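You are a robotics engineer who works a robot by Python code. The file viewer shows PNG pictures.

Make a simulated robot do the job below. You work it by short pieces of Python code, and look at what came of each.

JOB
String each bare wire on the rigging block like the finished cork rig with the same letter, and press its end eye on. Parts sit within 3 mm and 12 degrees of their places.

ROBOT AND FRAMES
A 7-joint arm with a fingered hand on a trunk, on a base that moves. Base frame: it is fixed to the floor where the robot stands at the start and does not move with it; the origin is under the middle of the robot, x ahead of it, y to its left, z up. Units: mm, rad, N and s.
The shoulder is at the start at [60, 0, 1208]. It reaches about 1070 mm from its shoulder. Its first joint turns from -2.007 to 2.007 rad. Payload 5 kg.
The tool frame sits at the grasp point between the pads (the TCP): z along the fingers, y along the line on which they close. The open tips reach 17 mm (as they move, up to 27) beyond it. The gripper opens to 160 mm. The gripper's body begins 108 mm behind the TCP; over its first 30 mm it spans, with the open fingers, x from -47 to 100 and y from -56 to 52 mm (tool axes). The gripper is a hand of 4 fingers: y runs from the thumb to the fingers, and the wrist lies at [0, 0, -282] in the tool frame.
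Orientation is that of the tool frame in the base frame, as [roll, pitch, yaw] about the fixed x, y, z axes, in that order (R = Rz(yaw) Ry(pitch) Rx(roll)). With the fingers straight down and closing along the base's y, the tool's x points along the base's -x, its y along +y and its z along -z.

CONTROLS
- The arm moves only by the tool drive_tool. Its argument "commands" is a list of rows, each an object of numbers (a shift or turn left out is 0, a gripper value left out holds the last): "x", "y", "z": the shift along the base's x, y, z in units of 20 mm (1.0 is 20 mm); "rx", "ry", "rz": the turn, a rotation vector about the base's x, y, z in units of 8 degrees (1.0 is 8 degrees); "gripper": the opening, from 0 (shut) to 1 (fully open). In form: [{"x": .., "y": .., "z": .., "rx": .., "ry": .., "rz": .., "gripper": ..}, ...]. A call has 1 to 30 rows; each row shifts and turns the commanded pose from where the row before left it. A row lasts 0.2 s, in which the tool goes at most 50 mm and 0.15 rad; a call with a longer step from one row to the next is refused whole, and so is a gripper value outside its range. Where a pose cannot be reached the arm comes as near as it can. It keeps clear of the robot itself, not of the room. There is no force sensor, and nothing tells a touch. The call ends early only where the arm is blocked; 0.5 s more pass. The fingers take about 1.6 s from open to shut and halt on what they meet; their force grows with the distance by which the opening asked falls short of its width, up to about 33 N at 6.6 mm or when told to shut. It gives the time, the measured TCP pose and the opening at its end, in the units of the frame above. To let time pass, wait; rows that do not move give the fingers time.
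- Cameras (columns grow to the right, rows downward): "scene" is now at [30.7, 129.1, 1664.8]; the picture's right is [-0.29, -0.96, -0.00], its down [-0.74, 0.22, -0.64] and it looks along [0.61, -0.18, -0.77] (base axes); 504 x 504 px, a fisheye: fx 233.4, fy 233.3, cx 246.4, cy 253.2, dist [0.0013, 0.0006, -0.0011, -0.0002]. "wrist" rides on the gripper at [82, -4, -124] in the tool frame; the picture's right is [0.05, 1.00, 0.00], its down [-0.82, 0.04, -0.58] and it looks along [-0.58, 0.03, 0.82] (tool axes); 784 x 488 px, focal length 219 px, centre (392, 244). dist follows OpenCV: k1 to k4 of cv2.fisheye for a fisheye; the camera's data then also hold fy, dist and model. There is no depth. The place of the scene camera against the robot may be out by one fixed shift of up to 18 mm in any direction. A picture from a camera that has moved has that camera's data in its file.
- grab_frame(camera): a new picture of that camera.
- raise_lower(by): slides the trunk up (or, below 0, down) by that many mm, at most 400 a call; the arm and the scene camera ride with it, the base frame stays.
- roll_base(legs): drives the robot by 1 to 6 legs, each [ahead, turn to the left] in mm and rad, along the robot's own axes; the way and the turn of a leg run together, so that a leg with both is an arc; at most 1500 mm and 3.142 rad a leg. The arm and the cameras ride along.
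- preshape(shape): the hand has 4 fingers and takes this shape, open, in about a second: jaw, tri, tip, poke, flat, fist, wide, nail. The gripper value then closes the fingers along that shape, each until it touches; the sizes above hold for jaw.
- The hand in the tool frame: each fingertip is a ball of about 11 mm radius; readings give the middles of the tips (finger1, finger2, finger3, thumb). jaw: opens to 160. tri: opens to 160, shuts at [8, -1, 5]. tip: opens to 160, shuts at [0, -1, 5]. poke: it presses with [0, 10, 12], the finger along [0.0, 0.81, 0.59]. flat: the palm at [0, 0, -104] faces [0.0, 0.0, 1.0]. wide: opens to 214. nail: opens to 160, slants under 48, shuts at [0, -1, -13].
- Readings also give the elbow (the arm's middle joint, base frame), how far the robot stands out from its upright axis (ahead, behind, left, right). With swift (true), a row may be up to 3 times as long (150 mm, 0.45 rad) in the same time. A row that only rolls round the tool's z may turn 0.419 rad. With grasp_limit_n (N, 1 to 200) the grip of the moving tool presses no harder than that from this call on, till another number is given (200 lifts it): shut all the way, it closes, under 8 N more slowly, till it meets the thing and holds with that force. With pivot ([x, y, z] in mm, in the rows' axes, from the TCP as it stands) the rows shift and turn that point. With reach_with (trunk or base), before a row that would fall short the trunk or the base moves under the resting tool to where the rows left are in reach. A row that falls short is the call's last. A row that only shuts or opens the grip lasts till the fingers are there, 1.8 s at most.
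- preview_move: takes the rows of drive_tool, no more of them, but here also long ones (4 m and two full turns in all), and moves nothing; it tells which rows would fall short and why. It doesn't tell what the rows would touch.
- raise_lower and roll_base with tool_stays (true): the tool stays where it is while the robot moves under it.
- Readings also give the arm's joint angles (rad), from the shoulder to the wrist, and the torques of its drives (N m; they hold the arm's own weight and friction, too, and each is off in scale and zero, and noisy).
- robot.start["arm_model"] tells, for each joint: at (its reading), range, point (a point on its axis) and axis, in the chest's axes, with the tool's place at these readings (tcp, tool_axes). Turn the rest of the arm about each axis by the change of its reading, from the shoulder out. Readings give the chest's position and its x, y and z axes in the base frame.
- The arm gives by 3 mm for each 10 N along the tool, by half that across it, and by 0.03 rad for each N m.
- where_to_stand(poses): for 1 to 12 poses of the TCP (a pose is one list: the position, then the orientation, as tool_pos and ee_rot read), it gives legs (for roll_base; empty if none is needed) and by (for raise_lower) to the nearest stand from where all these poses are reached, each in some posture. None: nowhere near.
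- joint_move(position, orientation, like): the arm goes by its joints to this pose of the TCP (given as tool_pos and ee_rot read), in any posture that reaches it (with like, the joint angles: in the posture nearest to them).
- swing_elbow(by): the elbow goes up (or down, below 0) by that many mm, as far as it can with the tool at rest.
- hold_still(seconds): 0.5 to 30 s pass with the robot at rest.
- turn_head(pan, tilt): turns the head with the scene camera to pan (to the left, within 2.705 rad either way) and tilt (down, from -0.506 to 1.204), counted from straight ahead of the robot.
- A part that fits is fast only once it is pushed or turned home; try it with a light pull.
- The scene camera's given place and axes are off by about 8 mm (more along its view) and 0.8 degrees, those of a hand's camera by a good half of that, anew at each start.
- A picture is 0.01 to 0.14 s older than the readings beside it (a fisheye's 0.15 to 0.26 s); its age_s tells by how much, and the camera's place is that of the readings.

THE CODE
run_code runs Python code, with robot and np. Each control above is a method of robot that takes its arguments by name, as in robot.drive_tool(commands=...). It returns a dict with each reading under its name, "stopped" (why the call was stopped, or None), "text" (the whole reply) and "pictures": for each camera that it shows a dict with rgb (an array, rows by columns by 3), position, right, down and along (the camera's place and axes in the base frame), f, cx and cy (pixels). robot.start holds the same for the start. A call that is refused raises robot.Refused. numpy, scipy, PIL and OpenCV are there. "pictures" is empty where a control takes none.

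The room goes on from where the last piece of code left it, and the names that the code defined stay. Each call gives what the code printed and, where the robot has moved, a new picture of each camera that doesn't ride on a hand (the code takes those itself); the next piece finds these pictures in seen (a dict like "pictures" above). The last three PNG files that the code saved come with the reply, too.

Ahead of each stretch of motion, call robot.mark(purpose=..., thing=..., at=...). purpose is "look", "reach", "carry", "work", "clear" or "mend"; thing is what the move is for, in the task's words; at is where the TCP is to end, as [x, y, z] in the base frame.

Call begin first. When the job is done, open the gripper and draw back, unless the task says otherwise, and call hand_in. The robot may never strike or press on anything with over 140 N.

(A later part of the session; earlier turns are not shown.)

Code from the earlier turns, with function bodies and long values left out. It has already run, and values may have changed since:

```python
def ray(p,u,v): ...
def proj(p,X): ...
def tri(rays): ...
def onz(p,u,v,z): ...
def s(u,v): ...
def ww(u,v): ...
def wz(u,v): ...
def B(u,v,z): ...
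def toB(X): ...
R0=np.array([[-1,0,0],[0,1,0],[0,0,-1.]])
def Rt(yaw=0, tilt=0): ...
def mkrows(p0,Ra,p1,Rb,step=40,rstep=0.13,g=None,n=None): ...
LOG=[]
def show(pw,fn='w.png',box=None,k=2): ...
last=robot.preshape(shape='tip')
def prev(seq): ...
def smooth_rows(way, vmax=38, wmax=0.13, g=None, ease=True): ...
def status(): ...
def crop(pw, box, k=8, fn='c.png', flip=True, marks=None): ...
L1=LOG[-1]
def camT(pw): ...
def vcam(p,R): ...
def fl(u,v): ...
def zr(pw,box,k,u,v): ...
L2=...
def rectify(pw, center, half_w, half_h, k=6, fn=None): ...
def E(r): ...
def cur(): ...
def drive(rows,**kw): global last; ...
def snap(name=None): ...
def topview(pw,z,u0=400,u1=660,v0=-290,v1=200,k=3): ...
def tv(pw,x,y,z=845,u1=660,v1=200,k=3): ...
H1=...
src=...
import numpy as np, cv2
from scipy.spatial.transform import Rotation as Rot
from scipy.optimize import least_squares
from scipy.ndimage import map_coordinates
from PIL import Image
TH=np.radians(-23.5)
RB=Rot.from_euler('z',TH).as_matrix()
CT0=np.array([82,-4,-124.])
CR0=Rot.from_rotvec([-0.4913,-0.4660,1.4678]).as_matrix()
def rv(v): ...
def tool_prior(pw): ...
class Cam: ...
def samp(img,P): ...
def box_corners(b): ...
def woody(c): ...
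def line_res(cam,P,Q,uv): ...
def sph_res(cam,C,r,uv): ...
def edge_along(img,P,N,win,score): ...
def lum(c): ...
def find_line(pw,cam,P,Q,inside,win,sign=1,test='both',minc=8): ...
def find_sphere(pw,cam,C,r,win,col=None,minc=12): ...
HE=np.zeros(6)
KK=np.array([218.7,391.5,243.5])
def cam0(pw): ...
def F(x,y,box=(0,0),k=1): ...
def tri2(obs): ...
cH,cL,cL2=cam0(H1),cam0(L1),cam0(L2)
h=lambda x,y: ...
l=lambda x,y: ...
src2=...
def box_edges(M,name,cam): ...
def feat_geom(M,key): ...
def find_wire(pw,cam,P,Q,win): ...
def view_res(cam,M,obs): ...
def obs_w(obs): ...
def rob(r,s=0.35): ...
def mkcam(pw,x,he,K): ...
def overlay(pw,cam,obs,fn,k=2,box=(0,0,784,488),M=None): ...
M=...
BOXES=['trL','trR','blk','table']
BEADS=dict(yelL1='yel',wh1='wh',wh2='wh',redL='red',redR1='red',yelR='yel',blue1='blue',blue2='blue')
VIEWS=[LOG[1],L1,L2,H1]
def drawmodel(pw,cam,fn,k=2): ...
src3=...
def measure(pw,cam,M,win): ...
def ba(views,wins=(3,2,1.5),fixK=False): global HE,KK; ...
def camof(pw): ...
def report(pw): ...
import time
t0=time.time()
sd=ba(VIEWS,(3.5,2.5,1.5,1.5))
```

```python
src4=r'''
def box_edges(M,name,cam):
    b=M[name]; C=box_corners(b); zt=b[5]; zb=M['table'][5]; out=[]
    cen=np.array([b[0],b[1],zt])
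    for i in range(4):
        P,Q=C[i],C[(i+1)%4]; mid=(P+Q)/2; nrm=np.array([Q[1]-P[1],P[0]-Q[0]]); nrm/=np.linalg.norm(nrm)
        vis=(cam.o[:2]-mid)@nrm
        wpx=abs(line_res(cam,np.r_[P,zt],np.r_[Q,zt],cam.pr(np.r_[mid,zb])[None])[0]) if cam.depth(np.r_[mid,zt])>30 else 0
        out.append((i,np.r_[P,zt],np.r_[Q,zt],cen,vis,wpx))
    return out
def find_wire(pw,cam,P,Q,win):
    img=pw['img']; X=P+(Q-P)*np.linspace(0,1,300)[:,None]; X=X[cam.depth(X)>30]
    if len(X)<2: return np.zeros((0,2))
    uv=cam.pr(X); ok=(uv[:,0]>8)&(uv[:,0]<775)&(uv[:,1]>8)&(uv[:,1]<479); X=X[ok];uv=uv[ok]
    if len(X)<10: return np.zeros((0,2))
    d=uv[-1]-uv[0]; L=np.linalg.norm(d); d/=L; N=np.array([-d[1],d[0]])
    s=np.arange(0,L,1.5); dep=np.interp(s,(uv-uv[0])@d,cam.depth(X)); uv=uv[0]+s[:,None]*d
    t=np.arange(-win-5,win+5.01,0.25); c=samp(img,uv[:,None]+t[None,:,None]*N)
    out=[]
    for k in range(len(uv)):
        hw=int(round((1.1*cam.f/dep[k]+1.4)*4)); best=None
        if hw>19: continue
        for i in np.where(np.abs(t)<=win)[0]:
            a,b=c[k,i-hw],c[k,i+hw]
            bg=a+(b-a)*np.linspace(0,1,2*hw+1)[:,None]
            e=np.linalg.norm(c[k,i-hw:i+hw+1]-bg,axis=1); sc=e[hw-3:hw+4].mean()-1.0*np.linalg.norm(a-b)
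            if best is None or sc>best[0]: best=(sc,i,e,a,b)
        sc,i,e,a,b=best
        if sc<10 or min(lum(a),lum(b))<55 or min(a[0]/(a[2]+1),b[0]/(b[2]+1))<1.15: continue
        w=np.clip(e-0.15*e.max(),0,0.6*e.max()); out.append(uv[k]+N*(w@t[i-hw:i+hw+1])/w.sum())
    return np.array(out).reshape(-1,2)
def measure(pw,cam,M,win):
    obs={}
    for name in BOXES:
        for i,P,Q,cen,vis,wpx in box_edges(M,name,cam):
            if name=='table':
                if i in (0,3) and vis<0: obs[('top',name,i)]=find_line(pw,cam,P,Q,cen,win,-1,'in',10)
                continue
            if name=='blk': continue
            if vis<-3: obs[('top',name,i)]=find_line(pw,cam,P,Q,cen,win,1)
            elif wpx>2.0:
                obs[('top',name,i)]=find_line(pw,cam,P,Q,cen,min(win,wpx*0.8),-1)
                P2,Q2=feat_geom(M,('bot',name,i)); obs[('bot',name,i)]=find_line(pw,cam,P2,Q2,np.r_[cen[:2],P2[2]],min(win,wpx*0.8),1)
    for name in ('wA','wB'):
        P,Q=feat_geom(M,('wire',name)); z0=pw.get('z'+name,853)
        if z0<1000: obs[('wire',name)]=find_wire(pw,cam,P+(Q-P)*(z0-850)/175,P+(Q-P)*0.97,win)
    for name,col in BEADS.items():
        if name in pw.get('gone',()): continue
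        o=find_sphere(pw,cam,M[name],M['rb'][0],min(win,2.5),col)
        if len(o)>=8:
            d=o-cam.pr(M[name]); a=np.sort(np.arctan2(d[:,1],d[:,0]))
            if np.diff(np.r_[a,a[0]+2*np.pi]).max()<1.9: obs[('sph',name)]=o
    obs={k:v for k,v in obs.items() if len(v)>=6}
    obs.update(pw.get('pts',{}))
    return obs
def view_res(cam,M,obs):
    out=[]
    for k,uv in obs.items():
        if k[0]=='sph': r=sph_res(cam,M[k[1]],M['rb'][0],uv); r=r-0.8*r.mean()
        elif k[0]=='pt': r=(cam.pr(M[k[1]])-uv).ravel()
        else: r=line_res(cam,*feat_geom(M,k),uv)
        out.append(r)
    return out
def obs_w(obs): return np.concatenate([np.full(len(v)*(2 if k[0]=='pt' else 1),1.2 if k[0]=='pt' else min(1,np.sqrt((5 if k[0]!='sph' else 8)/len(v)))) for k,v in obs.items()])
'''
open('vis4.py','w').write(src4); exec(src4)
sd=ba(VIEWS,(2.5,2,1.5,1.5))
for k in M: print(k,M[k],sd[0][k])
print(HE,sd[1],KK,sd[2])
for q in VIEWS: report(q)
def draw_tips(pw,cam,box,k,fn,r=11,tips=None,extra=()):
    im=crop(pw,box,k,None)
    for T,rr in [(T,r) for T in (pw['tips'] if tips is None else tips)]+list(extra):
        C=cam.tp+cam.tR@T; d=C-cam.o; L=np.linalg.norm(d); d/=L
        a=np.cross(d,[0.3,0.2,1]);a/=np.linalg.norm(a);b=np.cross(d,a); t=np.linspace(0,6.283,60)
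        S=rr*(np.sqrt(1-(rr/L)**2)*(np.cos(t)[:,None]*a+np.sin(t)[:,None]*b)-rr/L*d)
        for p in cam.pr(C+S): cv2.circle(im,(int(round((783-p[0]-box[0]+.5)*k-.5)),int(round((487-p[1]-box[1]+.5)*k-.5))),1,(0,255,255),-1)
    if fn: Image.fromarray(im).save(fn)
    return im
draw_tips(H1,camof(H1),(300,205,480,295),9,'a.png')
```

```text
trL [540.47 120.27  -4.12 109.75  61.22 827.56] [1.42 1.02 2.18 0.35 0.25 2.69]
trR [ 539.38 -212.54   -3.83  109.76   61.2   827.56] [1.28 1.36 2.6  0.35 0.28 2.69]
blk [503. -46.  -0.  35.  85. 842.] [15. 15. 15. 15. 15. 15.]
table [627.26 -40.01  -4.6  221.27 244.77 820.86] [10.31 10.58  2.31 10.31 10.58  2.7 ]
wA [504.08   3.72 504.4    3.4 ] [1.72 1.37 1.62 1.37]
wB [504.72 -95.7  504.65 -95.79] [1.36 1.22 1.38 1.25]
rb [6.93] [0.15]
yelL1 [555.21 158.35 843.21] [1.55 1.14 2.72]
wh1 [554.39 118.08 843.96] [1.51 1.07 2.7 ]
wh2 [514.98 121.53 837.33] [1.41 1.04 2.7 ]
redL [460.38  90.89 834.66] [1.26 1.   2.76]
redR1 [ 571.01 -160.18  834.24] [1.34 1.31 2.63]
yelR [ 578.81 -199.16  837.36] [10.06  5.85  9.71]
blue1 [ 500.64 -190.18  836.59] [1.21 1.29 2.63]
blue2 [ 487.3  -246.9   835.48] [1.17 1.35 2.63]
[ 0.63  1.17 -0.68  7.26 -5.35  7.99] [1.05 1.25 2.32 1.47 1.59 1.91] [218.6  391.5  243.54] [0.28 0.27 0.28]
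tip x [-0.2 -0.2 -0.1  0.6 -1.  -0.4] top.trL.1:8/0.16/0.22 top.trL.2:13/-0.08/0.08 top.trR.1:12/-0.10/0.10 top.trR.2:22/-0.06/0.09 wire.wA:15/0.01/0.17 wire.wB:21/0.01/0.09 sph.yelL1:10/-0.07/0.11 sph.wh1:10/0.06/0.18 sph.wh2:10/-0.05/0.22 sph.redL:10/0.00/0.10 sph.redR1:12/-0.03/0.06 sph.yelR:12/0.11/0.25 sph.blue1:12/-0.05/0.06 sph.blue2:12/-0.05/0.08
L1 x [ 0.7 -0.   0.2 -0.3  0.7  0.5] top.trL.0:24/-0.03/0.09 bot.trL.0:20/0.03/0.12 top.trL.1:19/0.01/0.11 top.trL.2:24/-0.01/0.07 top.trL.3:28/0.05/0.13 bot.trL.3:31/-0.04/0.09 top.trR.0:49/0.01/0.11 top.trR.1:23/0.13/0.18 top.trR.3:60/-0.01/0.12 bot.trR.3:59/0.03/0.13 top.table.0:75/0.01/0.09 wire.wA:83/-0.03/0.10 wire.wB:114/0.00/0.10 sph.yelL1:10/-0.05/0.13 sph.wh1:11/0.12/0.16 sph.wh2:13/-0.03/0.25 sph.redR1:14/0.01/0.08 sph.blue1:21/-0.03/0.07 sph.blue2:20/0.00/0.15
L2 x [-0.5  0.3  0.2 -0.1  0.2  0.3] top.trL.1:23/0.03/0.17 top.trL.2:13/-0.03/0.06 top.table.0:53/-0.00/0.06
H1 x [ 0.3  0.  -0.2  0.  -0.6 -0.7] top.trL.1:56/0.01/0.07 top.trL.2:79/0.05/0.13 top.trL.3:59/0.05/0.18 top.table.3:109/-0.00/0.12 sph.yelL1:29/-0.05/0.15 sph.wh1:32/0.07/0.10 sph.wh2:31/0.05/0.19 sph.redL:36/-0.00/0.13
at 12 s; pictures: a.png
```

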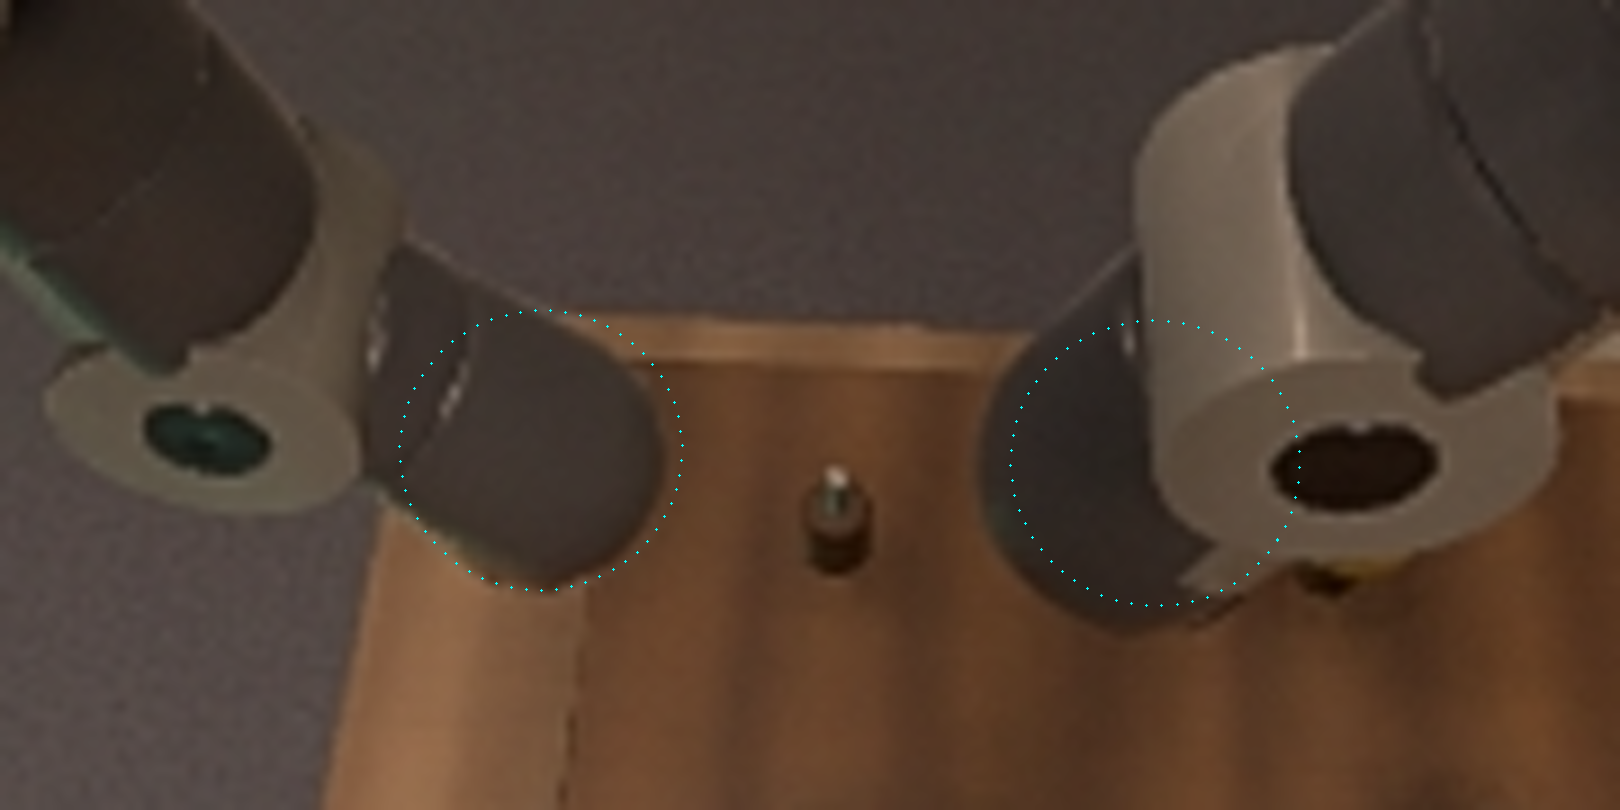

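```python
def find_tip(pw,cam,T,r,side,win=3):
    # outline of a fingertip ball on its inner, lower arc
    C=cam.tp+cam.tR@T; d=C-cam.o; L=np.linalg.norm(d); d/=L
    a=cam.R[:,0]-d*(cam.R[:,0]@d); a/=np.linalg.norm(a); b=np.cross(d,a)
    t=np.radians(np.arange(-85,46,5.)); e=side*np.cos(t)[:,None]*a+np.sin(t)[:,None]*b
    S=r*(np.sqrt(1-(r/L)**2)*e-r/L*d); uv=cam.pr(C+S); N=uv-cam.pr(C); N/=np.linalg.norm(N,axis=1,keepdims=True)
    p,g,off=edge_along(pw['img'],uv,N,win,lambda c:c[...,0])
    return p[(g>6)&(np.abs(off)<win-.1)]
c=camof(H1)
pf=find_tip(H1,c,H1['tips'][1],11,-1,4); pt_=find_tip(H1,c,H1['tips'][3],13,1,4)
for p_,T in ((pf,H1['tips'][1]),(pt_,H1['tips'][3])):
    def f(x): return sph_res(c,c.tp+c.tR@np.array([x[0],x[1],T[2]]),x[2],p_)
    s_=least_squares(f,[T[0],T[1],11],loss='soft_l1',f_scale=.3); print(len(p_),T,s_.x,np.round(s_.fun,1))
def ontool(c,uv,x):
    o=c.tR.T@(c.o-c.tp); d=c.tR.T@c.ray(uv); return o+d*(x-o[0])/d[0]
print('finger dip',ontool(c,F(205,440,(300,205),9),12),'thumb dip',ontool(c,F(1355,467,(300,205),9),14))
print('finger pip',ontool(c,F(543,417,(0,0),2),13),'thumb pip',ontool(c,F(1040,442,(0,0),2),16))
print('f1 dip',ontool(c,F(323,556,(0,0),2),42),'f1 pip',ontool(c,F(325,489,(0,0),2),43))
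def topB(pw,z,u0,u1,v0,v1,k=6):
    cam=camof(pw); us=np.arange(u1*k,u0*k,-1)/k; vs=np.arange(v1*k,v0*k,-1)/k
    X=np.stack(np.broadcast_arrays(us[:,None],vs[None,:],z),-1); uv=cam.pr(X).astype(np.float32)
    return cv2.remap(pw['rgb'],uv[...,0],uv[...,1],cv2.INTER_CUBIC)
cH,cL,cL2=camof(H1),camof(L1),camof(L2)
h=lambda x,y:(cH,F(x,y,(340,230),5)); l=lambda x,y:(cL,F(x,y,(250,80),7))
print('pins',tri2([h(612,677),l(402,1033)]), tri2([h(1000,696),l(528,913)]),tri2([h(238,653),l(243,1180)]))
print('holes',tri2([h(856,148),l(228,836)]),tri2([h(929,380),l(371,864)]),tri2([h(638,362),l(259,975)]))
print('cork top',tri2([(cH,F(1380,563,(0,0),2)),l(484,564),(cL2,F(675,868,(0,0),2))]))
print('disc',tri2([h(1364,778),l(658,852)]))
```

```text
26 [-0.3 22.4  6.4] [-0.2  23.97 11.27] [ 0.3 -0.2 -0.3 -0.2 -0.2  0.2  0.1  0.1  0.   0.   0.1 -0.1  0.1  0.1
  0.3  0.1  0.1 -0.  -0.2 -0.7 -0.6 -0.5 -0.8  3.5  1.6  0. ]
27 [  0.1 -25.4   4.1] [  0.42 -24.72  12.9 ] [ 0.1  0.3 -0.  -0.1 -0.1 -0.2 -0.2 -0.1 -0.1  0.1  0.1  0.2  0.1  0.2
  0.1 -0.1 -0.  -0.1 -0.1 -0.1 -0.  -0.1 -0.1  0.1  0.   0.1 -0. ]
finger dip [ 12.    41.61 -12.51] thumb dip [ 14.   -34.45 -17.98]
finger pip [ 13.    55.35 -51.47] thumb pip [ 16.   -57.11 -52.41]
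f1 dip [ 42.   103.18 -33.94] f1 pip [ 43.    76.48 -63.51]
pins (array([504.75,  78.72, 841.45]), [0.0, 0.0]) (array([555.08,  78.81, 841.51]), [0.1, 0.1]) (array([455.54,  79.31, 841.52]), [0.0, 0.0])
holes (array([555.72, 159.23, 846.74]), [0.2, 0.2]) (array([555.5 , 119.25, 846.71]), [0.3, 0.3]) (array([515.57, 122.48, 839.66]), [0.1, 0.1])
cork top (array([620.02, 118.22, 895.77]), [0.2, 0.2, 0.2])
disc (array([605.9 ,  72.48, 832.19]), [0.2, 0.2])
at 12 s; pictures: none, as the robot has not moved
```

```python
def patch(pw,z,u0,u1,v0,v1,k=2):
    cam=camof(pw); us=np.arange(u0*k,u1*k)/k; vs=np.arange(v0*k,v1*k)/k
    X=np.stack(np.broadcast_arrays(us[:,None],vs[None,:],z),-1); return lum(samp(pw['img'],cam.pr(X)))
from scipy.ndimage import gaussian_filter1d as gf
for reg in [(468,530,63,70),(468,510,88,102),(560,600,85,95),(475,530,132,142),(560,640,165,175)]:
    zs=np.arange(822,835,0.25); sc=[]
    for z in zs:
        a=patch(L1,z,*reg).mean(1);b=patch(H1,z,*reg).mean(1)
        a=gf(a,2)-gf(a,16);b=gf(b,2)-gf(b,16); sc.append(np.corrcoef(a,b)[0,1])
    print(reg,zs[np.argmax(sc)],round(max(sc),2))
def prof_draw(pw,cam,items,box,k,fn):
    im=crop(pw,box,k,None); t=np.linspace(0,6.283,40)
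    for (u,v,z,r) in items:
        for p in cam.pr(np.stack([u+r*np.cos(t),v+r*np.sin(t),0*t+z],1)):
            cv2.circle(im,(int(round((783-p[0]-box[0]+.5)*k-.5)),int(round((487-p[1]-box[1]+.5)*k-.5))),1,(0,255,255),-1)
    if fn: Image.fromarray(im).save(fn)
    return im
items=[(u,v,z,3.25) for u,v in [(504.9,78.8),(555.1,78.8),(455.3,79.2),(455.5,119),(455.7,159)] for z in (827.6,834.6)]
prof_draw(H1,cH,items,(370,245,560,385),8,'a.png');prof_draw(L1,cL,items,(275,185,345,265),14,'b.png')
```

```text
(468, 530, 63, 70) 828.0 0.95
(468, 510, 88, 102) 827.25 0.86
(560, 600, 85, 95) 828.5 0.9
(475, 530, 132, 142) 834.0 0.71
(560, 640, 165, 175) 833.0 0.15
at 12 s; pictures: a.png, b.png
```

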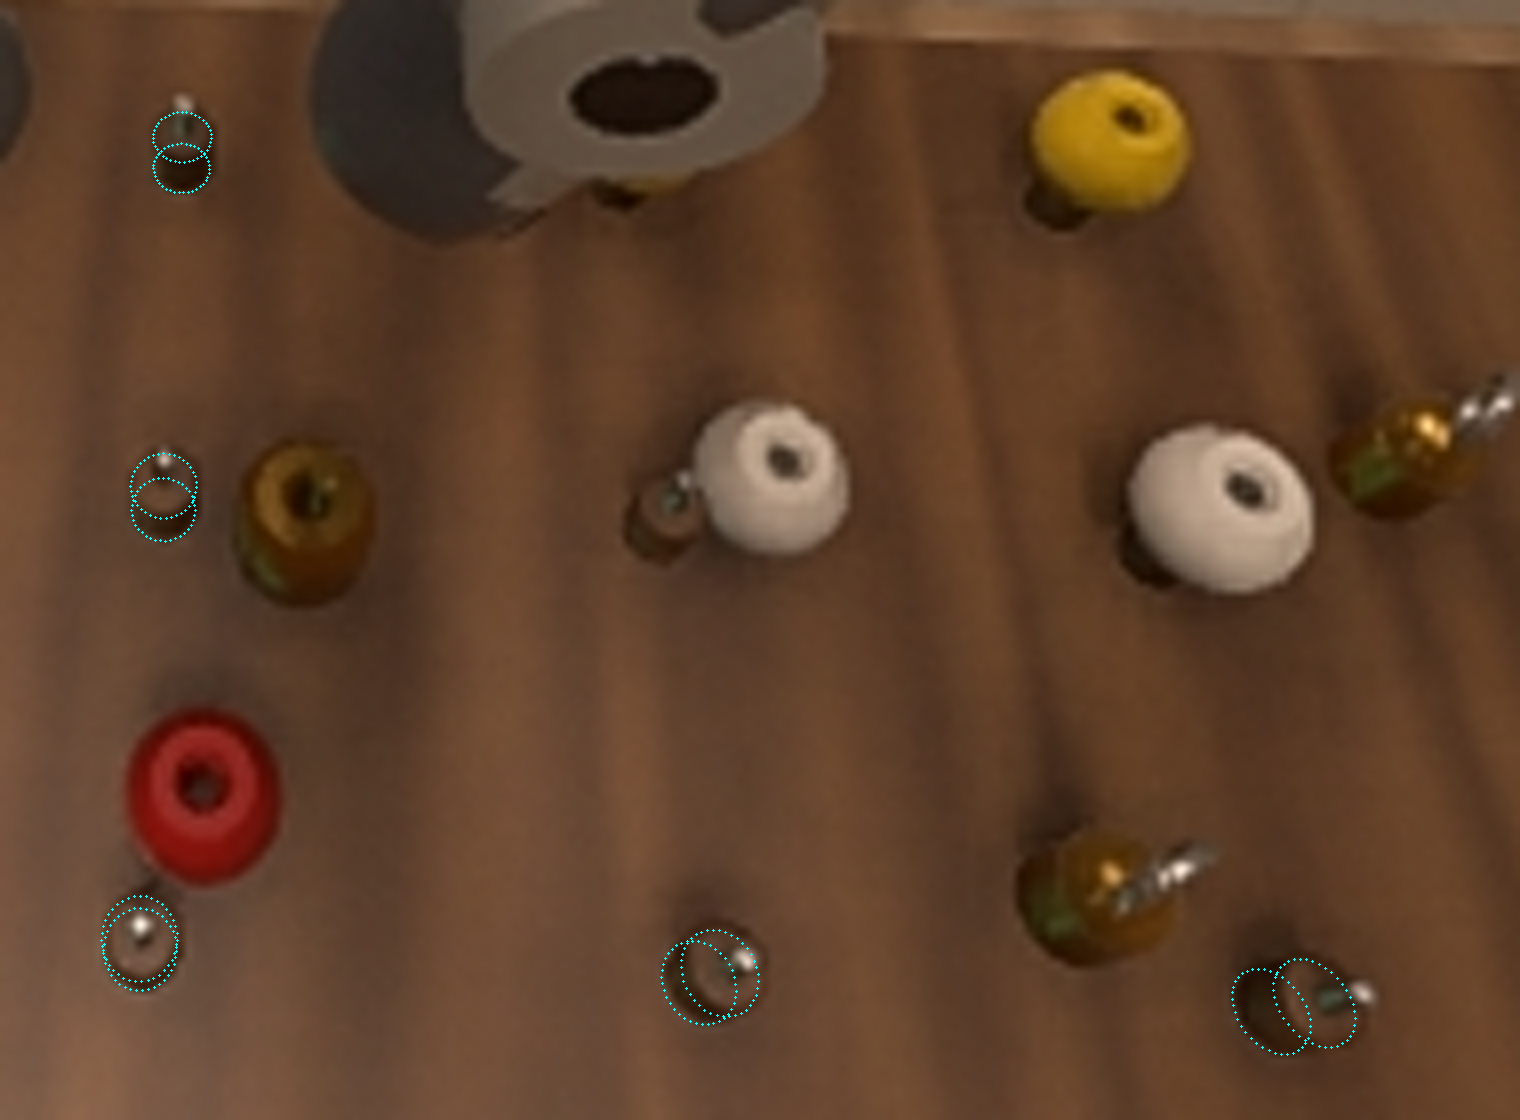

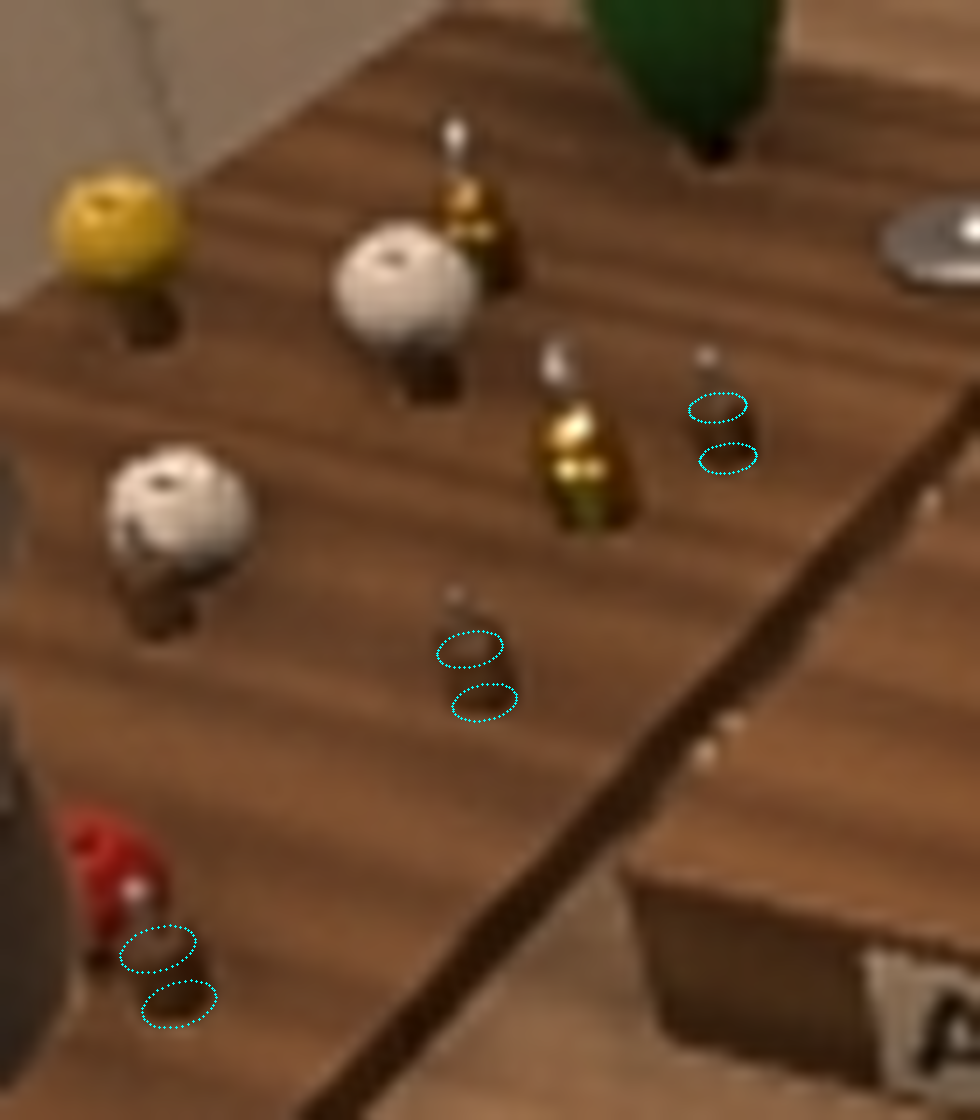

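```python
c=camof(L2)
TIPS=[]
Tf=np.array([0,90.3,6.6]);Tt=np.array([0,-92.8,4.0])
print([q['tips'][[1,3]] for q in (LOG[1],L1,L2)])
Tf=np.mean([q['tips'][1] for q in (LOG[1],L1,L2)]+[[0,91,6]]*2,0);Tt=np.mean([q['tips'][3] for q in (LOG[1],L1,L2)]+[[0,-93,4]]*2,0)
of=find_tip(L2,c,Tf,11,-1,4);ot=find_tip(L2,c,Tt,13,1,4)
for p_,T,r in ((of,Tf,11),(ot,Tt,13)):
    def f(x): return sph_res(c,c.tp+c.tR@np.array([x[0],x[1],T[2]]),r,p_)
    s_=least_squares(f,[T[0],T[1]],loss='soft_l1',f_scale=.3); print(len(p_),T,s_.x,np.round(s_.fun,1))
draw_tips(L2,c,(225,200,580,300),4,'a.png',tips=[Tf],extra=[(Tt,13)])
TIPS=[(of,Tf,11,0.35),(ot,Tt,13,0.35),(pf[:22],np.array([0,22.9,6.2]),11,0.6),(pt_,np.array([0,-25.1,4.0]),13,0.6)]
for i,t in enumerate(TIPS): M['tip%d'%i]=t[1].copy()
def EXTRA(MM,he,K):
    c=Cam(np.zeros(3),np.eye(3),he,K); out=[]
    for i,(p,T,r,sg) in enumerate(TIPS):
        out+=[rob(sph_res(c,MM['tip%d'%i],r,p))*np.sqrt(6/len(p))/0.2,(MM['tip%d'%i]-T)/sg]
    return out
sd=ba(VIEWS,(1.5,1.5))
for k in M: print(k,M[k],sd[0][k])
print(HE,sd[1],KK,sd[2]);print([q['x'] for q in VIEWS])
```

```text
[array([[ -0.4,  89.5,   7.1],
       [ -0.3, -92.9,   4.3]]), array([[ -0.3,  90.5,   5.6],
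       [ -0.3, -92.9,   4.3]]), array([[ -0.3,  90.5,   5.6],
       [ -0.3, -92.9,   4.3]])]
27 [-0.2  90.5   6.06] [ 0.21 91.49] [-0.3 -0.2  0.  -0.1 -0.2  0.1  0.1  0.1  0.2  0.2  0.1  0.2  0.1  0.
  0.1  0.1 -0.  -0.1 -0.1 -0.1 -0.3 -0.3 -0.4 -0.2 -0.   0.3  0.6]
27 [ -0.18 -92.94   4.18] [ -0.2 -92.3] [-0.   0.1  0.   0.   0.1  0.1  0.2  0.3  0.1 -0.1  0.2  0.1 -0.1 -0.2
 -0.1 -0.3 -0.1 -0.1 -0.1 -0.3 -0.3 -0.1  0.   0.3  0.7  1.5  2.1]
trL [541.2  120.14  -4.69 109.79  61.27 827.26] [0.75 0.74 1.93 0.3  0.22 0.89]
trR [ 539.9  -212.9    -4.29  109.79   61.25  827.26] [0.83 0.68 2.43 0.3  0.25 0.89]
blk [503. -46.  -0.  35.  85. 842.] [15. 15. 15. 15. 15. 15.]
table [631.8  -38.88  -4.81 225.17 246.35 820.55] [10.3  10.56  2.17 10.3  10.56  0.91]
wA [505.14   3.67 505.37   3.32] [1.49 1.03 1.28 1.03]
wB [505.36 -95.98 505.3  -96.14] [0.99 0.66 1.02 0.67]
rb [6.93] [0.15]
yelL1 [556.02 158.29 842.89] [0.9  0.92 1.05]
wh1 [555.17 117.98 843.66] [0.85 0.79 1.01]
wh2 [515.75 121.45 837.01] [0.75 0.78 0.99]
redL [461.09  90.83 834.36] [0.66 0.72 1.14]
redR1 [ 571.55 -160.53  833.97] [0.97 0.64 0.94]
yelR [ 578.71 -199.97  837.79] [10.04  5.61  9.61]
blue1 [ 501.09 -190.5   836.39] [0.86 0.63 0.92]
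blue2 [ 487.78 -247.26  835.18] [0.83 0.66 0.89]
tip0 [-0.09 90.65  6.05] [0.28 0.31 0.32]
tip1 [ -0.25 -92.9    4.15] [0.28 0.31 0.32]
tip2 [-0.07 22.99  6.2 ] [0.37 0.26 0.53]
tip3 [  0.14 -25.51   4.12] [0.36 0.25 0.52]
[ 0.25  0.47 -0.46  7.01 -5.23  8.65] [0.41 0.38 0.49 1.41 1.57 1.6 ] [218.57 391.46 243.55] [0.28 0.26 0.28]
[array([-0.28, -0.12, -0.09,  0.79, -0.97, -0.22]), array([ 0.61,  0.28,  0.21, -0.56,  0.66,  0.56]), array([-0.46,  0.42,  0.17,  0.08,  0.18,  0.2 ]), array([ 0.32, -0.41, -0.16, -0.03, -0.6 , -0.6 ])]
at 12 s; pictures: a.png
```

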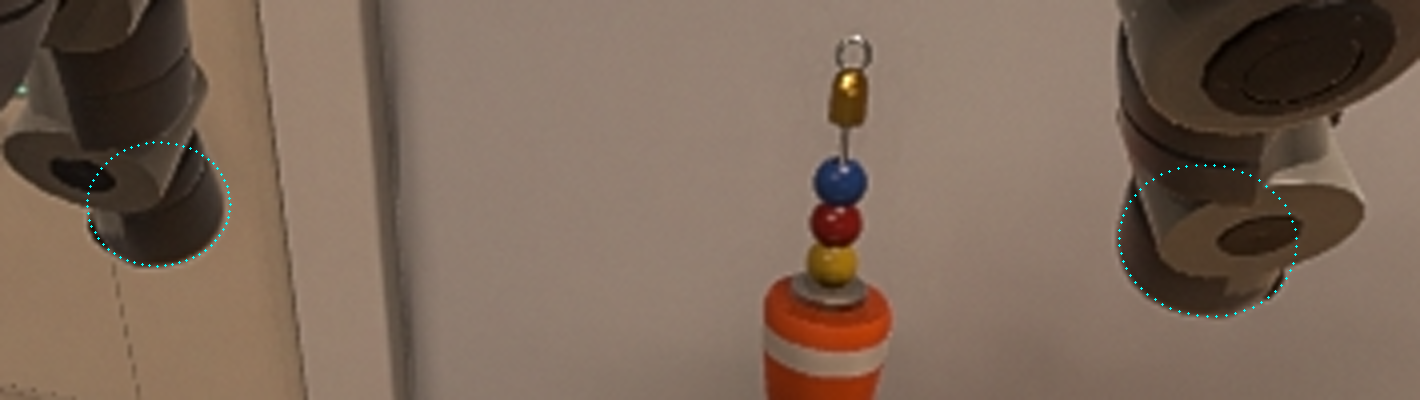

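```python
cH,cL,cL2,c0_=camof(H1),camof(L1),camof(L2),camof(LOG[1])
ZT=827.4
hh=lambda x,y,z:cH.onz(F(x,y,(370,245),8),z)
h5=lambda x,y,z:cH.onz(F(x,y,(340,230),5),z)
lb=lambda x,y,z:cL.onz(F(x,y,(450,130),6),z)
wzz=lambda x,y,z:c0_.onz(np.array([520-(x+.5)/7-.5,420-(y+.5)/7-.5]),z)
PARTS={
'brassL':('brass',hh(305,523,ZT+8)),'redL':('bead',hh(203,797,ZT+6)),'wh2':('bead',hh(772,478,ZT+6)),'wh1':('pbead',hh(1221,509,ZT+14)),
'yelL1':('pbead',hh(1110,141,ZT+14)),'yelL2':('pbead',np.array([506,158.7,0])),'eye2':('eye',hh(1085,905,ZT+5)),'eye1':('eye',hh(1398,465,ZT+5)),
'discL':('disc',h5(1362,780,ZT+4)),'green':('cork',np.array([620.8,118.1,0])),
'brassR1':('brass',lb(323,1028,ZT+8)),'brassR2':('brass',lb(498,1007,ZT+8)),'brassR3':('brass',wzz(792,890,ZT+8)),
'blue1':('bead',lb(326,876,ZT+6)),'blue2':('bead',lb(665,1005,ZT+6)),'redR1':('bead',lb(168,642,ZT+6)),'redR2':('bead',wzz(878,877,ZT+6)),
'yelR':('bead',wzz(824,837,ZT+6)),'discR':('disc',lb(597,838,ZT+4)),'orange':('cork',wzz(885,689,ZT+68))}
for k,v in PARTS.items(): print(k,v[0],v[1][:2])
print([lb(*p,ZT+14)[:2] for p in [(236,1018),(491,1078),(765,1152),(230,822),(679,918),(224,672)]])
PEGS=[(u-0.0047*0,v) for u in (456,505.7,555.6) for v in (78.9,118.7,158.6)]+[(u,v) for u in (454.6,504.4,554.3) for v in (-172.3,-212.2,-252.1)]
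WIRE={'A':np.array([505.3,3.4]),'B':np.array([505.3,-96.1])}
def cyls_of(kind,p):
    u,v=p[:2]
    if kind=='bead': return [(u,v,ZT+3.5,ZT+8.5,7),(u,v,ZT,ZT+12,5)]
    if kind=='pbead': return [(u,v,ZT+11.5,ZT+16.5,7),(u,v,ZT+8,ZT+20,5)]
    if kind=='brass': return [(u,v,ZT,ZT+16,6.3)]
    if kind=='eye': return [(u,v,ZT,ZT+13,5.2),(u,v,ZT,ZT+24,4.5)]
    if kind=='disc': return [(u,v,ZT,ZT+5,11)]
    if kind=='cork': return [(u,v,ZT,ZT+22,11),(u,v,ZT+22,ZT+38,15),(u,v,ZT+38,ZT+68,18)]
def obstacles(skip=()):
    O=[];N=[]
    for u,v in PEGS: O+=[(u,v,ZT,ZT+8,3.25),(u,v,ZT,ZT+14,1)];N+=['peg']*2
    for k,(kind,p) in PARTS.items():
        if k in skip or k in DONE: continue
        c=cyls_of(kind,p);O+=c;N+=[k]*len(c)
    for k,w in WIRE.items():
        O+=[(w[0],w[1],840,1037,1.2),(w[0],w[1],840,STACK[k],7)];N+=['wire'+k]*2
        if CORKZ.get(k): O+=[(w[0],w[1],CORKZ[k]-40,CORKZ[k],18)];N+=['cork'+k]
    for v in np.arange(-96,5,20): O+=[(505,v,820,843,35)];N+=['block']
    for u in (485,525):
        for v in (-116,24): O+=[(u,v,820,843,17)];N+=['block']
    for v in (55,-152): O+=[(740,v,820,868,38),(740,v,820,1080,19)];N+=['rig']*2
    O+=[(u,-345,820,885,35) for u in (490,540,590)];N+=['lure']*3
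    O+=[(400,v,820,850,14) for v in range(-320,-420,-20)];N+=['strip']*5
    return np.array(O,float),N
DONE=set();STACK={'A':850,'B':850};CORKZ={}
def hand_spheres(gap):
    g=gap/2; S=[];N=[]
    def cap(a,b,ra,rb,nm):
        a=np.array(a,float);b=np.array(b,float);n=int(np.linalg.norm(b-a)/5)+2
        for t in np.linspace(0,1,n): S.append([*(a+(b-a)*t),ra+(rb-ra)*t]);N.append(nm)
    cap((0,g+11,6),(0,g+30,-12.5),11,11,'finger');cap((-4,g+30,-12.5),(4,g+30,-12.5),12,12,'finger');cap((0,g+30,-12.5),(0,g*.7+48,-51),12,15,'finger');cap((0,g*.7+48,-51),(0,42,-104),15,16,'finger')
    cap((0,-g-13,4),(0,-g-23,-18),13,13,'thumb');cap((-5,-g-23,-18),(5,-g-23,-18),13,13,'thumb');cap((0,-g-23,-18),(0,-g*.7-49,-52),14,17,'thumb');cap((0,-g*.7-49,-52),(0,-42,-104),18,19,'thumb')
    for sx in (-1,1):
        cap((29.5*sx,124,-14),(30*sx,103,-34),11.5,13,'splay');cap((30*sx,103,-34),(30*sx,76,-63),13,15,'splay');cap((30*sx,76,-63),(30*sx,42,-104),15,16,'splay')
    for x in (-25,0,25):
        for y in (-32,0,32): cap((x,y,-127),(x,y,-230),26,26,'palm')
    for y in (-25,0,25): cap((50,y,-132),(85,y,-132),22,22,'camera')
    return np.array(S),N
def Rb(yaw,tilt=0,roll=0): return rv([0,0,np.radians(yaw)])@rv([0,-np.radians(tilt),0])@R0@rv([np.radians(roll),0,0])
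def clear(p,R,gap,O,ON):
    S,N=hand_spheres(gap); C=p+S[:,:3]@R.T
    dr=np.linalg.norm(C[:,None,:2]-O[None,:,:2],axis=2)-O[None,:,4]; dz=np.maximum(C[:,None,2]-O[None,:,3],O[None,:,2]-C[:,None,2])
    d=np.where((dr<0)&(dz<0),np.maximum(dr,dz),np.hypot(np.clip(dr,0,None),np.clip(dz,0,None)))-S[:,3:4]
    big=np.array([n in ('palm','camera') for n in N])[:,None]|np.array([n.startswith(('wire','lure','rig')) for n in ON])[None]
    d=d-8*big
    i,j=np.unravel_index(d.argmin(),d.shape); return d[i,j],N[i],ON[j]
WID=dict(bead=14,pbead=14,brass=12.5,eye=10,disc=22,cork=35)
GZ=dict(bead=ZT+17.6,pbead=ZT+14+6,brass=ZT+17.6,eye=ZT+17.6,disc=ZT+17.3,cork=ZT+62)
def scan(name,extra=7,skip=(),step=10,verbose=True):
    kind,p=PARTS[name]; O,ON=obstacles((name,)+tuple(skip)); out=[]
    if kind in ('pbead',): 
        keep=np.linalg.norm(O[:,:2]-p[:2],axis=1)>3; O=O[keep];ON=[n for n,k in zip(ON,keep) if k]
    for yaw in range(0,360,step):
        P=np.r_[p[:2],GZ[kind]]
        out.append((yaw,)+min([clear(P,Rb(yaw),WID[kind]+e,O,ON) for e in (0,extra/2,extra)]))
    if verbose: print(name,' '.join('%d:%.0f'%(o[0],o[1]) for o in out if o[1]>0.3))
    return out
for k in PARTS: scan(k)
```

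```text
brassL brass [470.2  115.44]
redL bead [461.14  90.75]
wh2 bead [517.13 122.81]
wh1 pbead [556.56 118.74]
yelL1 pbead [556.76 159.08]
yelL2 pbead [506.  158.7]
eye2 eye [539.18  85.6 ]
eye1 eye [581.43 127.48]
discL disc [606.92  72.02]
green cork [620.8 118.1]
brassR1 brass [ 462.32 -187.07]
brassR2 brass [ 476.96 -217.68]
brassR3 brass [ 542.52 -202.89]
blue1 bead [ 503.15 -191.44]
blue2 bead [ 488.9  -248.24]
redR1 bead [ 572.97 -160.8 ]
redR2 bead [ 569.4  -232.74]
yelR bead [ 582.89 -198.07]
discR disc [ 534.61 -247.69]
orange cork [ 617.57 -212.64]
[array([ 454.59, -170.51]), array([ 455.12, -210.65]), array([ 453.73, -250.07]), array([ 503.94, -170.94]), array([ 504.05, -250.63]), array([ 553.87, -171.06])]
brassL 
redL 40:1 50:4 60:7 70:7 80:3 250:4 260:4 280:1
wh2 50:1 340:0
wh1 30:4 40:9 50:5 210:3 220:7 230:3
yelL1 90:2 100:2 110:4 120:9 130:9 140:8 150:4 280:3 290:8 300:12 310:11 320:7 330:3
yelL2 40:1 50:4 60:7 70:8 80:6 90:5 100:6 110:8 120:9 130:7 140:7 150:7 160:6 170:2 180:1 220:1 290:4 300:9 310:12 320:11 330:8 340:5 350:2
eye2 0:1 10:2
eye1 0:7 10:2 170:2 180:6 190:2 340:0 350:4
discL 30:1 40:1 50:3 70:5 80:5 90:4 220:4
green 0:40 10:36 20:33 30:30 40:27 50:24 60:22 70:21 80:21 90:22 100:23 110:18 120:6 150:1 180:2 190:13 200:20 210:3 280:13 290:25 300:28 310:31 320:35 330:38 340:40 350:40
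brassR1 100:1 110:4 120:4 130:1 280:2 290:3 300:3
brassR2 
brassR3 120:3
blue1 50:1
blue2 320:3
redR1 170:3
redR2 
yelR 
discR 
orange 0:38 10:41 20:23 30:14 40:21 50:18 60:14 70:26 80:33 90:34 100:31 110:16 120:3 200:0 210:3 230:1 240:9 250:22 260:11 330:7 340:24 350:37
at 12 s; pictures: none, as the robot has not moved
```

```python
PEGS=[(u,v) for u in (456,505.7,555.6) for v in (78.9,118.7,158.6)]+[(u,v) for u in (454.5,504.2,554.0) for v in (-170.8,-210.7,-250.5)]
SEQ={'A':['brass','brass','red','wh','orange','disc','yel','red','blue','eye'],'B':['brass','blue','brass','yel','green','wh','disc','red','yel','eye']}
HT=dict(brass=16,red=12,wh=12,yel=12,blue=12,orange=60,green=60,disc=5,eye=0)
def clear_by_obj(p,R,gap,O,ON):
    S,N=hand_spheres(gap); C=p+S[:,:3]@R.T
    dr=np.linalg.norm(C[:,None,:2]-O[None,:,:2],axis=2)-O[None,:,4]; dz=np.maximum(C[:,None,2]-O[None,:,3],O[None,:,2]-C[:,None,2])
    d=np.where((dr<0)&(dz<0),np.maximum(dr,dz),np.hypot(np.clip(dr,0,None),np.clip(dz,0,None)))-S[:,3:4]
    big=np.array([n in ('palm','camera') for n in N])[:,None]|np.array([n.startswith(('wire','lure','rig','cork')) for n in ON])[None]
    d=(d-6*big).min(0); out={}
    for n,x in zip(ON,d): out[n]=min(out.get(n,99),x)
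    return out
YAWS=np.arange(40,371,5)
def table_for(names,extra=5):
    global CORKZ
    keep_c=CORKZ; CORKZ={'A':965,'B':965}; T={}
    for name in names:
        kind,p=PARTS[name]; O,ON=obstacles((name,))
        if kind=='pbead':
            keep=np.linalg.norm(O[:,:2]-p[:2],axis=1)>3; O=O[keep];ON=[n for n,k in zip(ON,keep) if k]
        rows=[]
        for yaw in YAWS:
            ds=[clear_by_obj(np.r_[p[:2],GZ[kind]],Rb(yaw),WID[kind]+e,O,ON) for e in (0,extra)]
            rows.append({k:min(d[k] for d in ds) for k in ds[0]})
        T[name]={k:np.array([r[k] for r in rows]) for k in rows[0]}
    CORKZ=keep_c
    return T
def plan(T,nA,nB,yaw0,beam=3000):
    left0=frozenset(T)
    D=np.abs(YAWS[:,None]-YAWS[None])/90*0.5
    states={(nA,nB,left0):(np.abs(YAWS-yaw0)/90*0.5*0+np.where(np.abs(YAWS-yaw0)<3,0,99.),[[] for _ in YAWS])}
    for step in range(20-nA-nB):
        new={}
        for (a,b,left),(cost,paths) in states.items():
            tot=cost[:,None]+D; arg=tot.argmin(0); best=tot.min(0)
            for w,n in (('A',a),('B',b)):
                if n>=10: continue
                for name in left:
                    if not name.startswith(SEQ[w][n]): continue
                    cl=np.full(len(YAWS),99.)
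                    for k,vv in T[name].items():
                        if k in PARTS and k not in left: continue
                        if k=='corkA' and a<5 or k=='corkB' and b<5: continue
                        cl=np.minimum(cl,vv)
                    c=best+np.exp(-(np.clip(cl,-6,6)-1.5)/1.3)
                    key=(a+(w=='A'),b+(w=='B'),left-{name})
                    if key not in new: new[key]=(np.full(len(YAWS),1e9),[None]*len(YAWS))
                    C_,P_=new[key]
                    for j in np.where(c<C_)[0]: C_[j]=c[j];P_[j]=paths[arg[j]]+[(w,name,int(YAWS[j]),round(float(cl[j]),1))]
        states=dict(sorted(new.items(),key=lambda kv:kv[1][0].min())[:beam])
    C_,P_=list(states.values())[0]; return C_.min(),P_[C_.argmin()]
t0=time.time();T=table_for(list(PARTS));print(time.time()-t0)
c_,pl=plan(T,0,0,90,600);print(c_,time.time()-t0)
for x in pl: print(x)
```

```text
9.917579650878906
6.326734143182923 11.968950510025024
('A', 'brassR3', 125, 4.0)
('A', 'brassR1', 110, 4.3)
('A', 'redL', 55, 6.1)
('A', 'wh1', 50, 5.4)
('A', 'orange', 50, 20.2)
('A', 'discL', 75, 5.4)
('A', 'yelL2', 75, 7.9)
('A', 'redR2', 75, 3.5)
('A', 'blue1', 75, 7.6)
('B', 'brassL', 325, 3.5)
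('B', 'blue2', 325, 2.9)
('B', 'brassR2', 345, 3.0)
('B', 'yelL1', 345, 4.7)
('B', 'green', 345, 43.8)
('B', 'wh2', 355, 3.3)
('A', 'eye2', 355, 2.8)
('B', 'discR', 310, 2.1)
('B', 'redR1', 240, 4.7)
('B', 'yelR', 250, 5.7)
('B', 'eye1', 205, 5.8)
at 12 s; pictures: none, as the robot has not moved
```

```python
def best_yaws(T,name,lo=-3):
    ks=[k for k in T[name] if k not in DONE and not(k in('corkA','corkB') and k[-1] not in CORKZ)]
    A=np.array([T[name][k] for k in ks]); cl=A.min(0)
    print(name,' '.join('%d:%.1f(%s)'%(y,c,ks[i]) for y,c,i in zip(YAWS,cl,A.argmin(0)) if c>lo))
for n in ('brassL','brassR1','brassR2','brassR3'): best_yaws(T,n,-1.5)
```

```text
brassL 200:-0.6(redL)
brassR1 70:-0.3(peg) 75:0.8(blue1) 80:0.4(blue1) 85:0.3(blue1) 90:0.6(blue1) 95:1.1(blue1) 100:1.9(blue1) 105:3.0(blue1) 110:4.3(blue1) 115:4.3(peg) 120:2.8(peg) 125:1.2(peg) 130:-0.5(peg) 280:2.6(blue1) 285:4.2(blue1) 290:4.2(peg) 295:3.0(peg) 300:1.4(peg)
brassR2 345:1.0(blue2) 350:-0.7(blue2)
brassR3 110:0.8(peg) 115:1.9(peg) 120:3.0(peg) 125:4.0(peg) 315:0.3(wireB) 320:1.8(peg) 325:-0.1(peg)
at 12 s; pictures: none, as the robot has not moved
```

```python
def RW(yaw,tilt=0,roll=0): return RB@Rb(yaw,tilt,roll)
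def W(p): return RB@np.array(p,float)
SAG=rv([0,-0.0045,0])   # the wrist hangs a little under the camera's weight
def path_clear(rows,gap,skip=()):
    O,ON=obstacles(skip); p,R=cur(); worst=(99,)
    for r in rows:
        for a in (0.5,1):
            pp=p+a*20*np.array([r.get(k,0) for k in 'xyz']); RR=rv(a*np.radians(8)*np.array([r.get(k,0) for k in ('rx','ry','rz')]))@R
            c=clear(RB.T@pp,RB.T@RR,gap,O,ON)
            if c[0]<worst[0]: worst=c+(np.round(RB.T@pp),)
        p,R=pp,RR
    return worst
def go(way,g=None,vmax=38,wmax=0.14,gap=None,skip=(),minclear=2,**kw):
    rows=smooth_rows([(W(p),RW(*o) if isinstance(o,tuple) else RW(o)) for p,o in way],vmax=vmax,wmax=wmax,g=g)
    cl=path_clear(rows,gap if gap is not None else max(last['finger_gap'],0 if g is None else g*160),skip)
    t=robot.preview_move(commands=rows[:30])['text'].split('\n')[0]
    print(len(rows),'rows; clearance',cl,t)
    if cl[0]<minclear or not t.startswith('every'): print('NOT MOVED'); return False
    drive(rows[:30],**kw)
    if len(rows)>30: drive(rows[30:],**kw)
    status(); return True
def locate(pw,wins=(3,2,1.5)):
    pw['img']=pw['rgb'].astype(float); pw['prior']=tool_prior(pw); pw['x']=np.zeros(6); pw['gone']=set(DONE)|set(pw.get('gone',()))
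    pw['zwA']=STACK['A']+(22 if STACK['A']>850 else 3); pw['zwB']=STACK['B']+(22 if STACK['B']>850 else 3)
    for win in wins:
        pw['obs']=measure(pw,camof(pw),M,win)
        if not pw['obs']: print('no features');break
        w=obs_w(pw['obs'])
        f=lambda x:np.r_[rob(np.concatenate(view_res(mkcam(pw,x,HE,KK),M,pw['obs'])),0.35 if win<2.5 else 1)*w/0.2,x[:3]/0.9,x[3:]/1.6]
        s_=least_squares(f,pw['x'],diff_step=None,x_scale=1); pw['x']=s_.x; pw['sd']=np.sqrt(np.diag(np.linalg.inv(s_.jac.T@s_.jac)))
    c=camof(pw); print('tool',c.tp,'-cmd',c.tp-RB.T@pw['cmd'][0],'rot-cmd',1e3*Rot.from_matrix(c.tR.T@RB.T@pw['cmd'][1]).inv().as_rotvec(),'x',pw['x'],'sd',pw.get('sd'))
    return c
robot.mark(purpose='reach',thing='brass weight for wire A',at=list(map(float,W([462,-187,868]))))
if go([((415,100,900),90),((402,20,900),90),((405,-125,900),95),((452,-180,888),108),((462,-187,868),110)],g=18/160):
    H2=snap('H2'); c=locate(H2); report(H2); overlay(H2,c,H2['obs'],'w.png',2,M=M)
```

```text
12 rows; clearance (np.float64(14.11679793996722), 'finger', 'brassR1', array([ 462., -187.,  868.])) every row is in reach
tcpB [ 462. -187.  868.] rot [-3.137, 0.005, -1.631] gap 18.6 q [0.068, 0.995, -0.997, 2.082, 0.965, 0.993, 1.093] t 15.1
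tool [ 462.87 -188.44  867.93] -cmd [ 0.87 -1.44 -0.07] rot-cmd [ 3.54 -5.98 -2.61] x [ 0.68 -0.32  0.16  0.6   0.95  2.26] sd [0.06 0.04 0.1  0.33 0.65 0.29]
H2 x [ 0.7 -0.3  0.2  0.6  0.9  2.3] top.trL.0:27/0.02/0.17 bot.trL.0:21/0.13/0.13 top.trL.1:19/0.10/0.13 top.trL.3:17/-0.02/0.04 top.trR.0:111/-0.04/0.12 top.trR.1:40/-0.01/0.08 top.trR.2:72/0.44/0.45 top.trR.3:50/0.24/0.24 top.table.3:129/-0.19/0.24 sph.redR1:31/0.02/0.15 sph.yelR:33/-0.03/0.40 sph.blue1:36/-0.08/0.44 sph.blue2:40/0.04/0.09
at 15 s; pictures: scene, w.png
```

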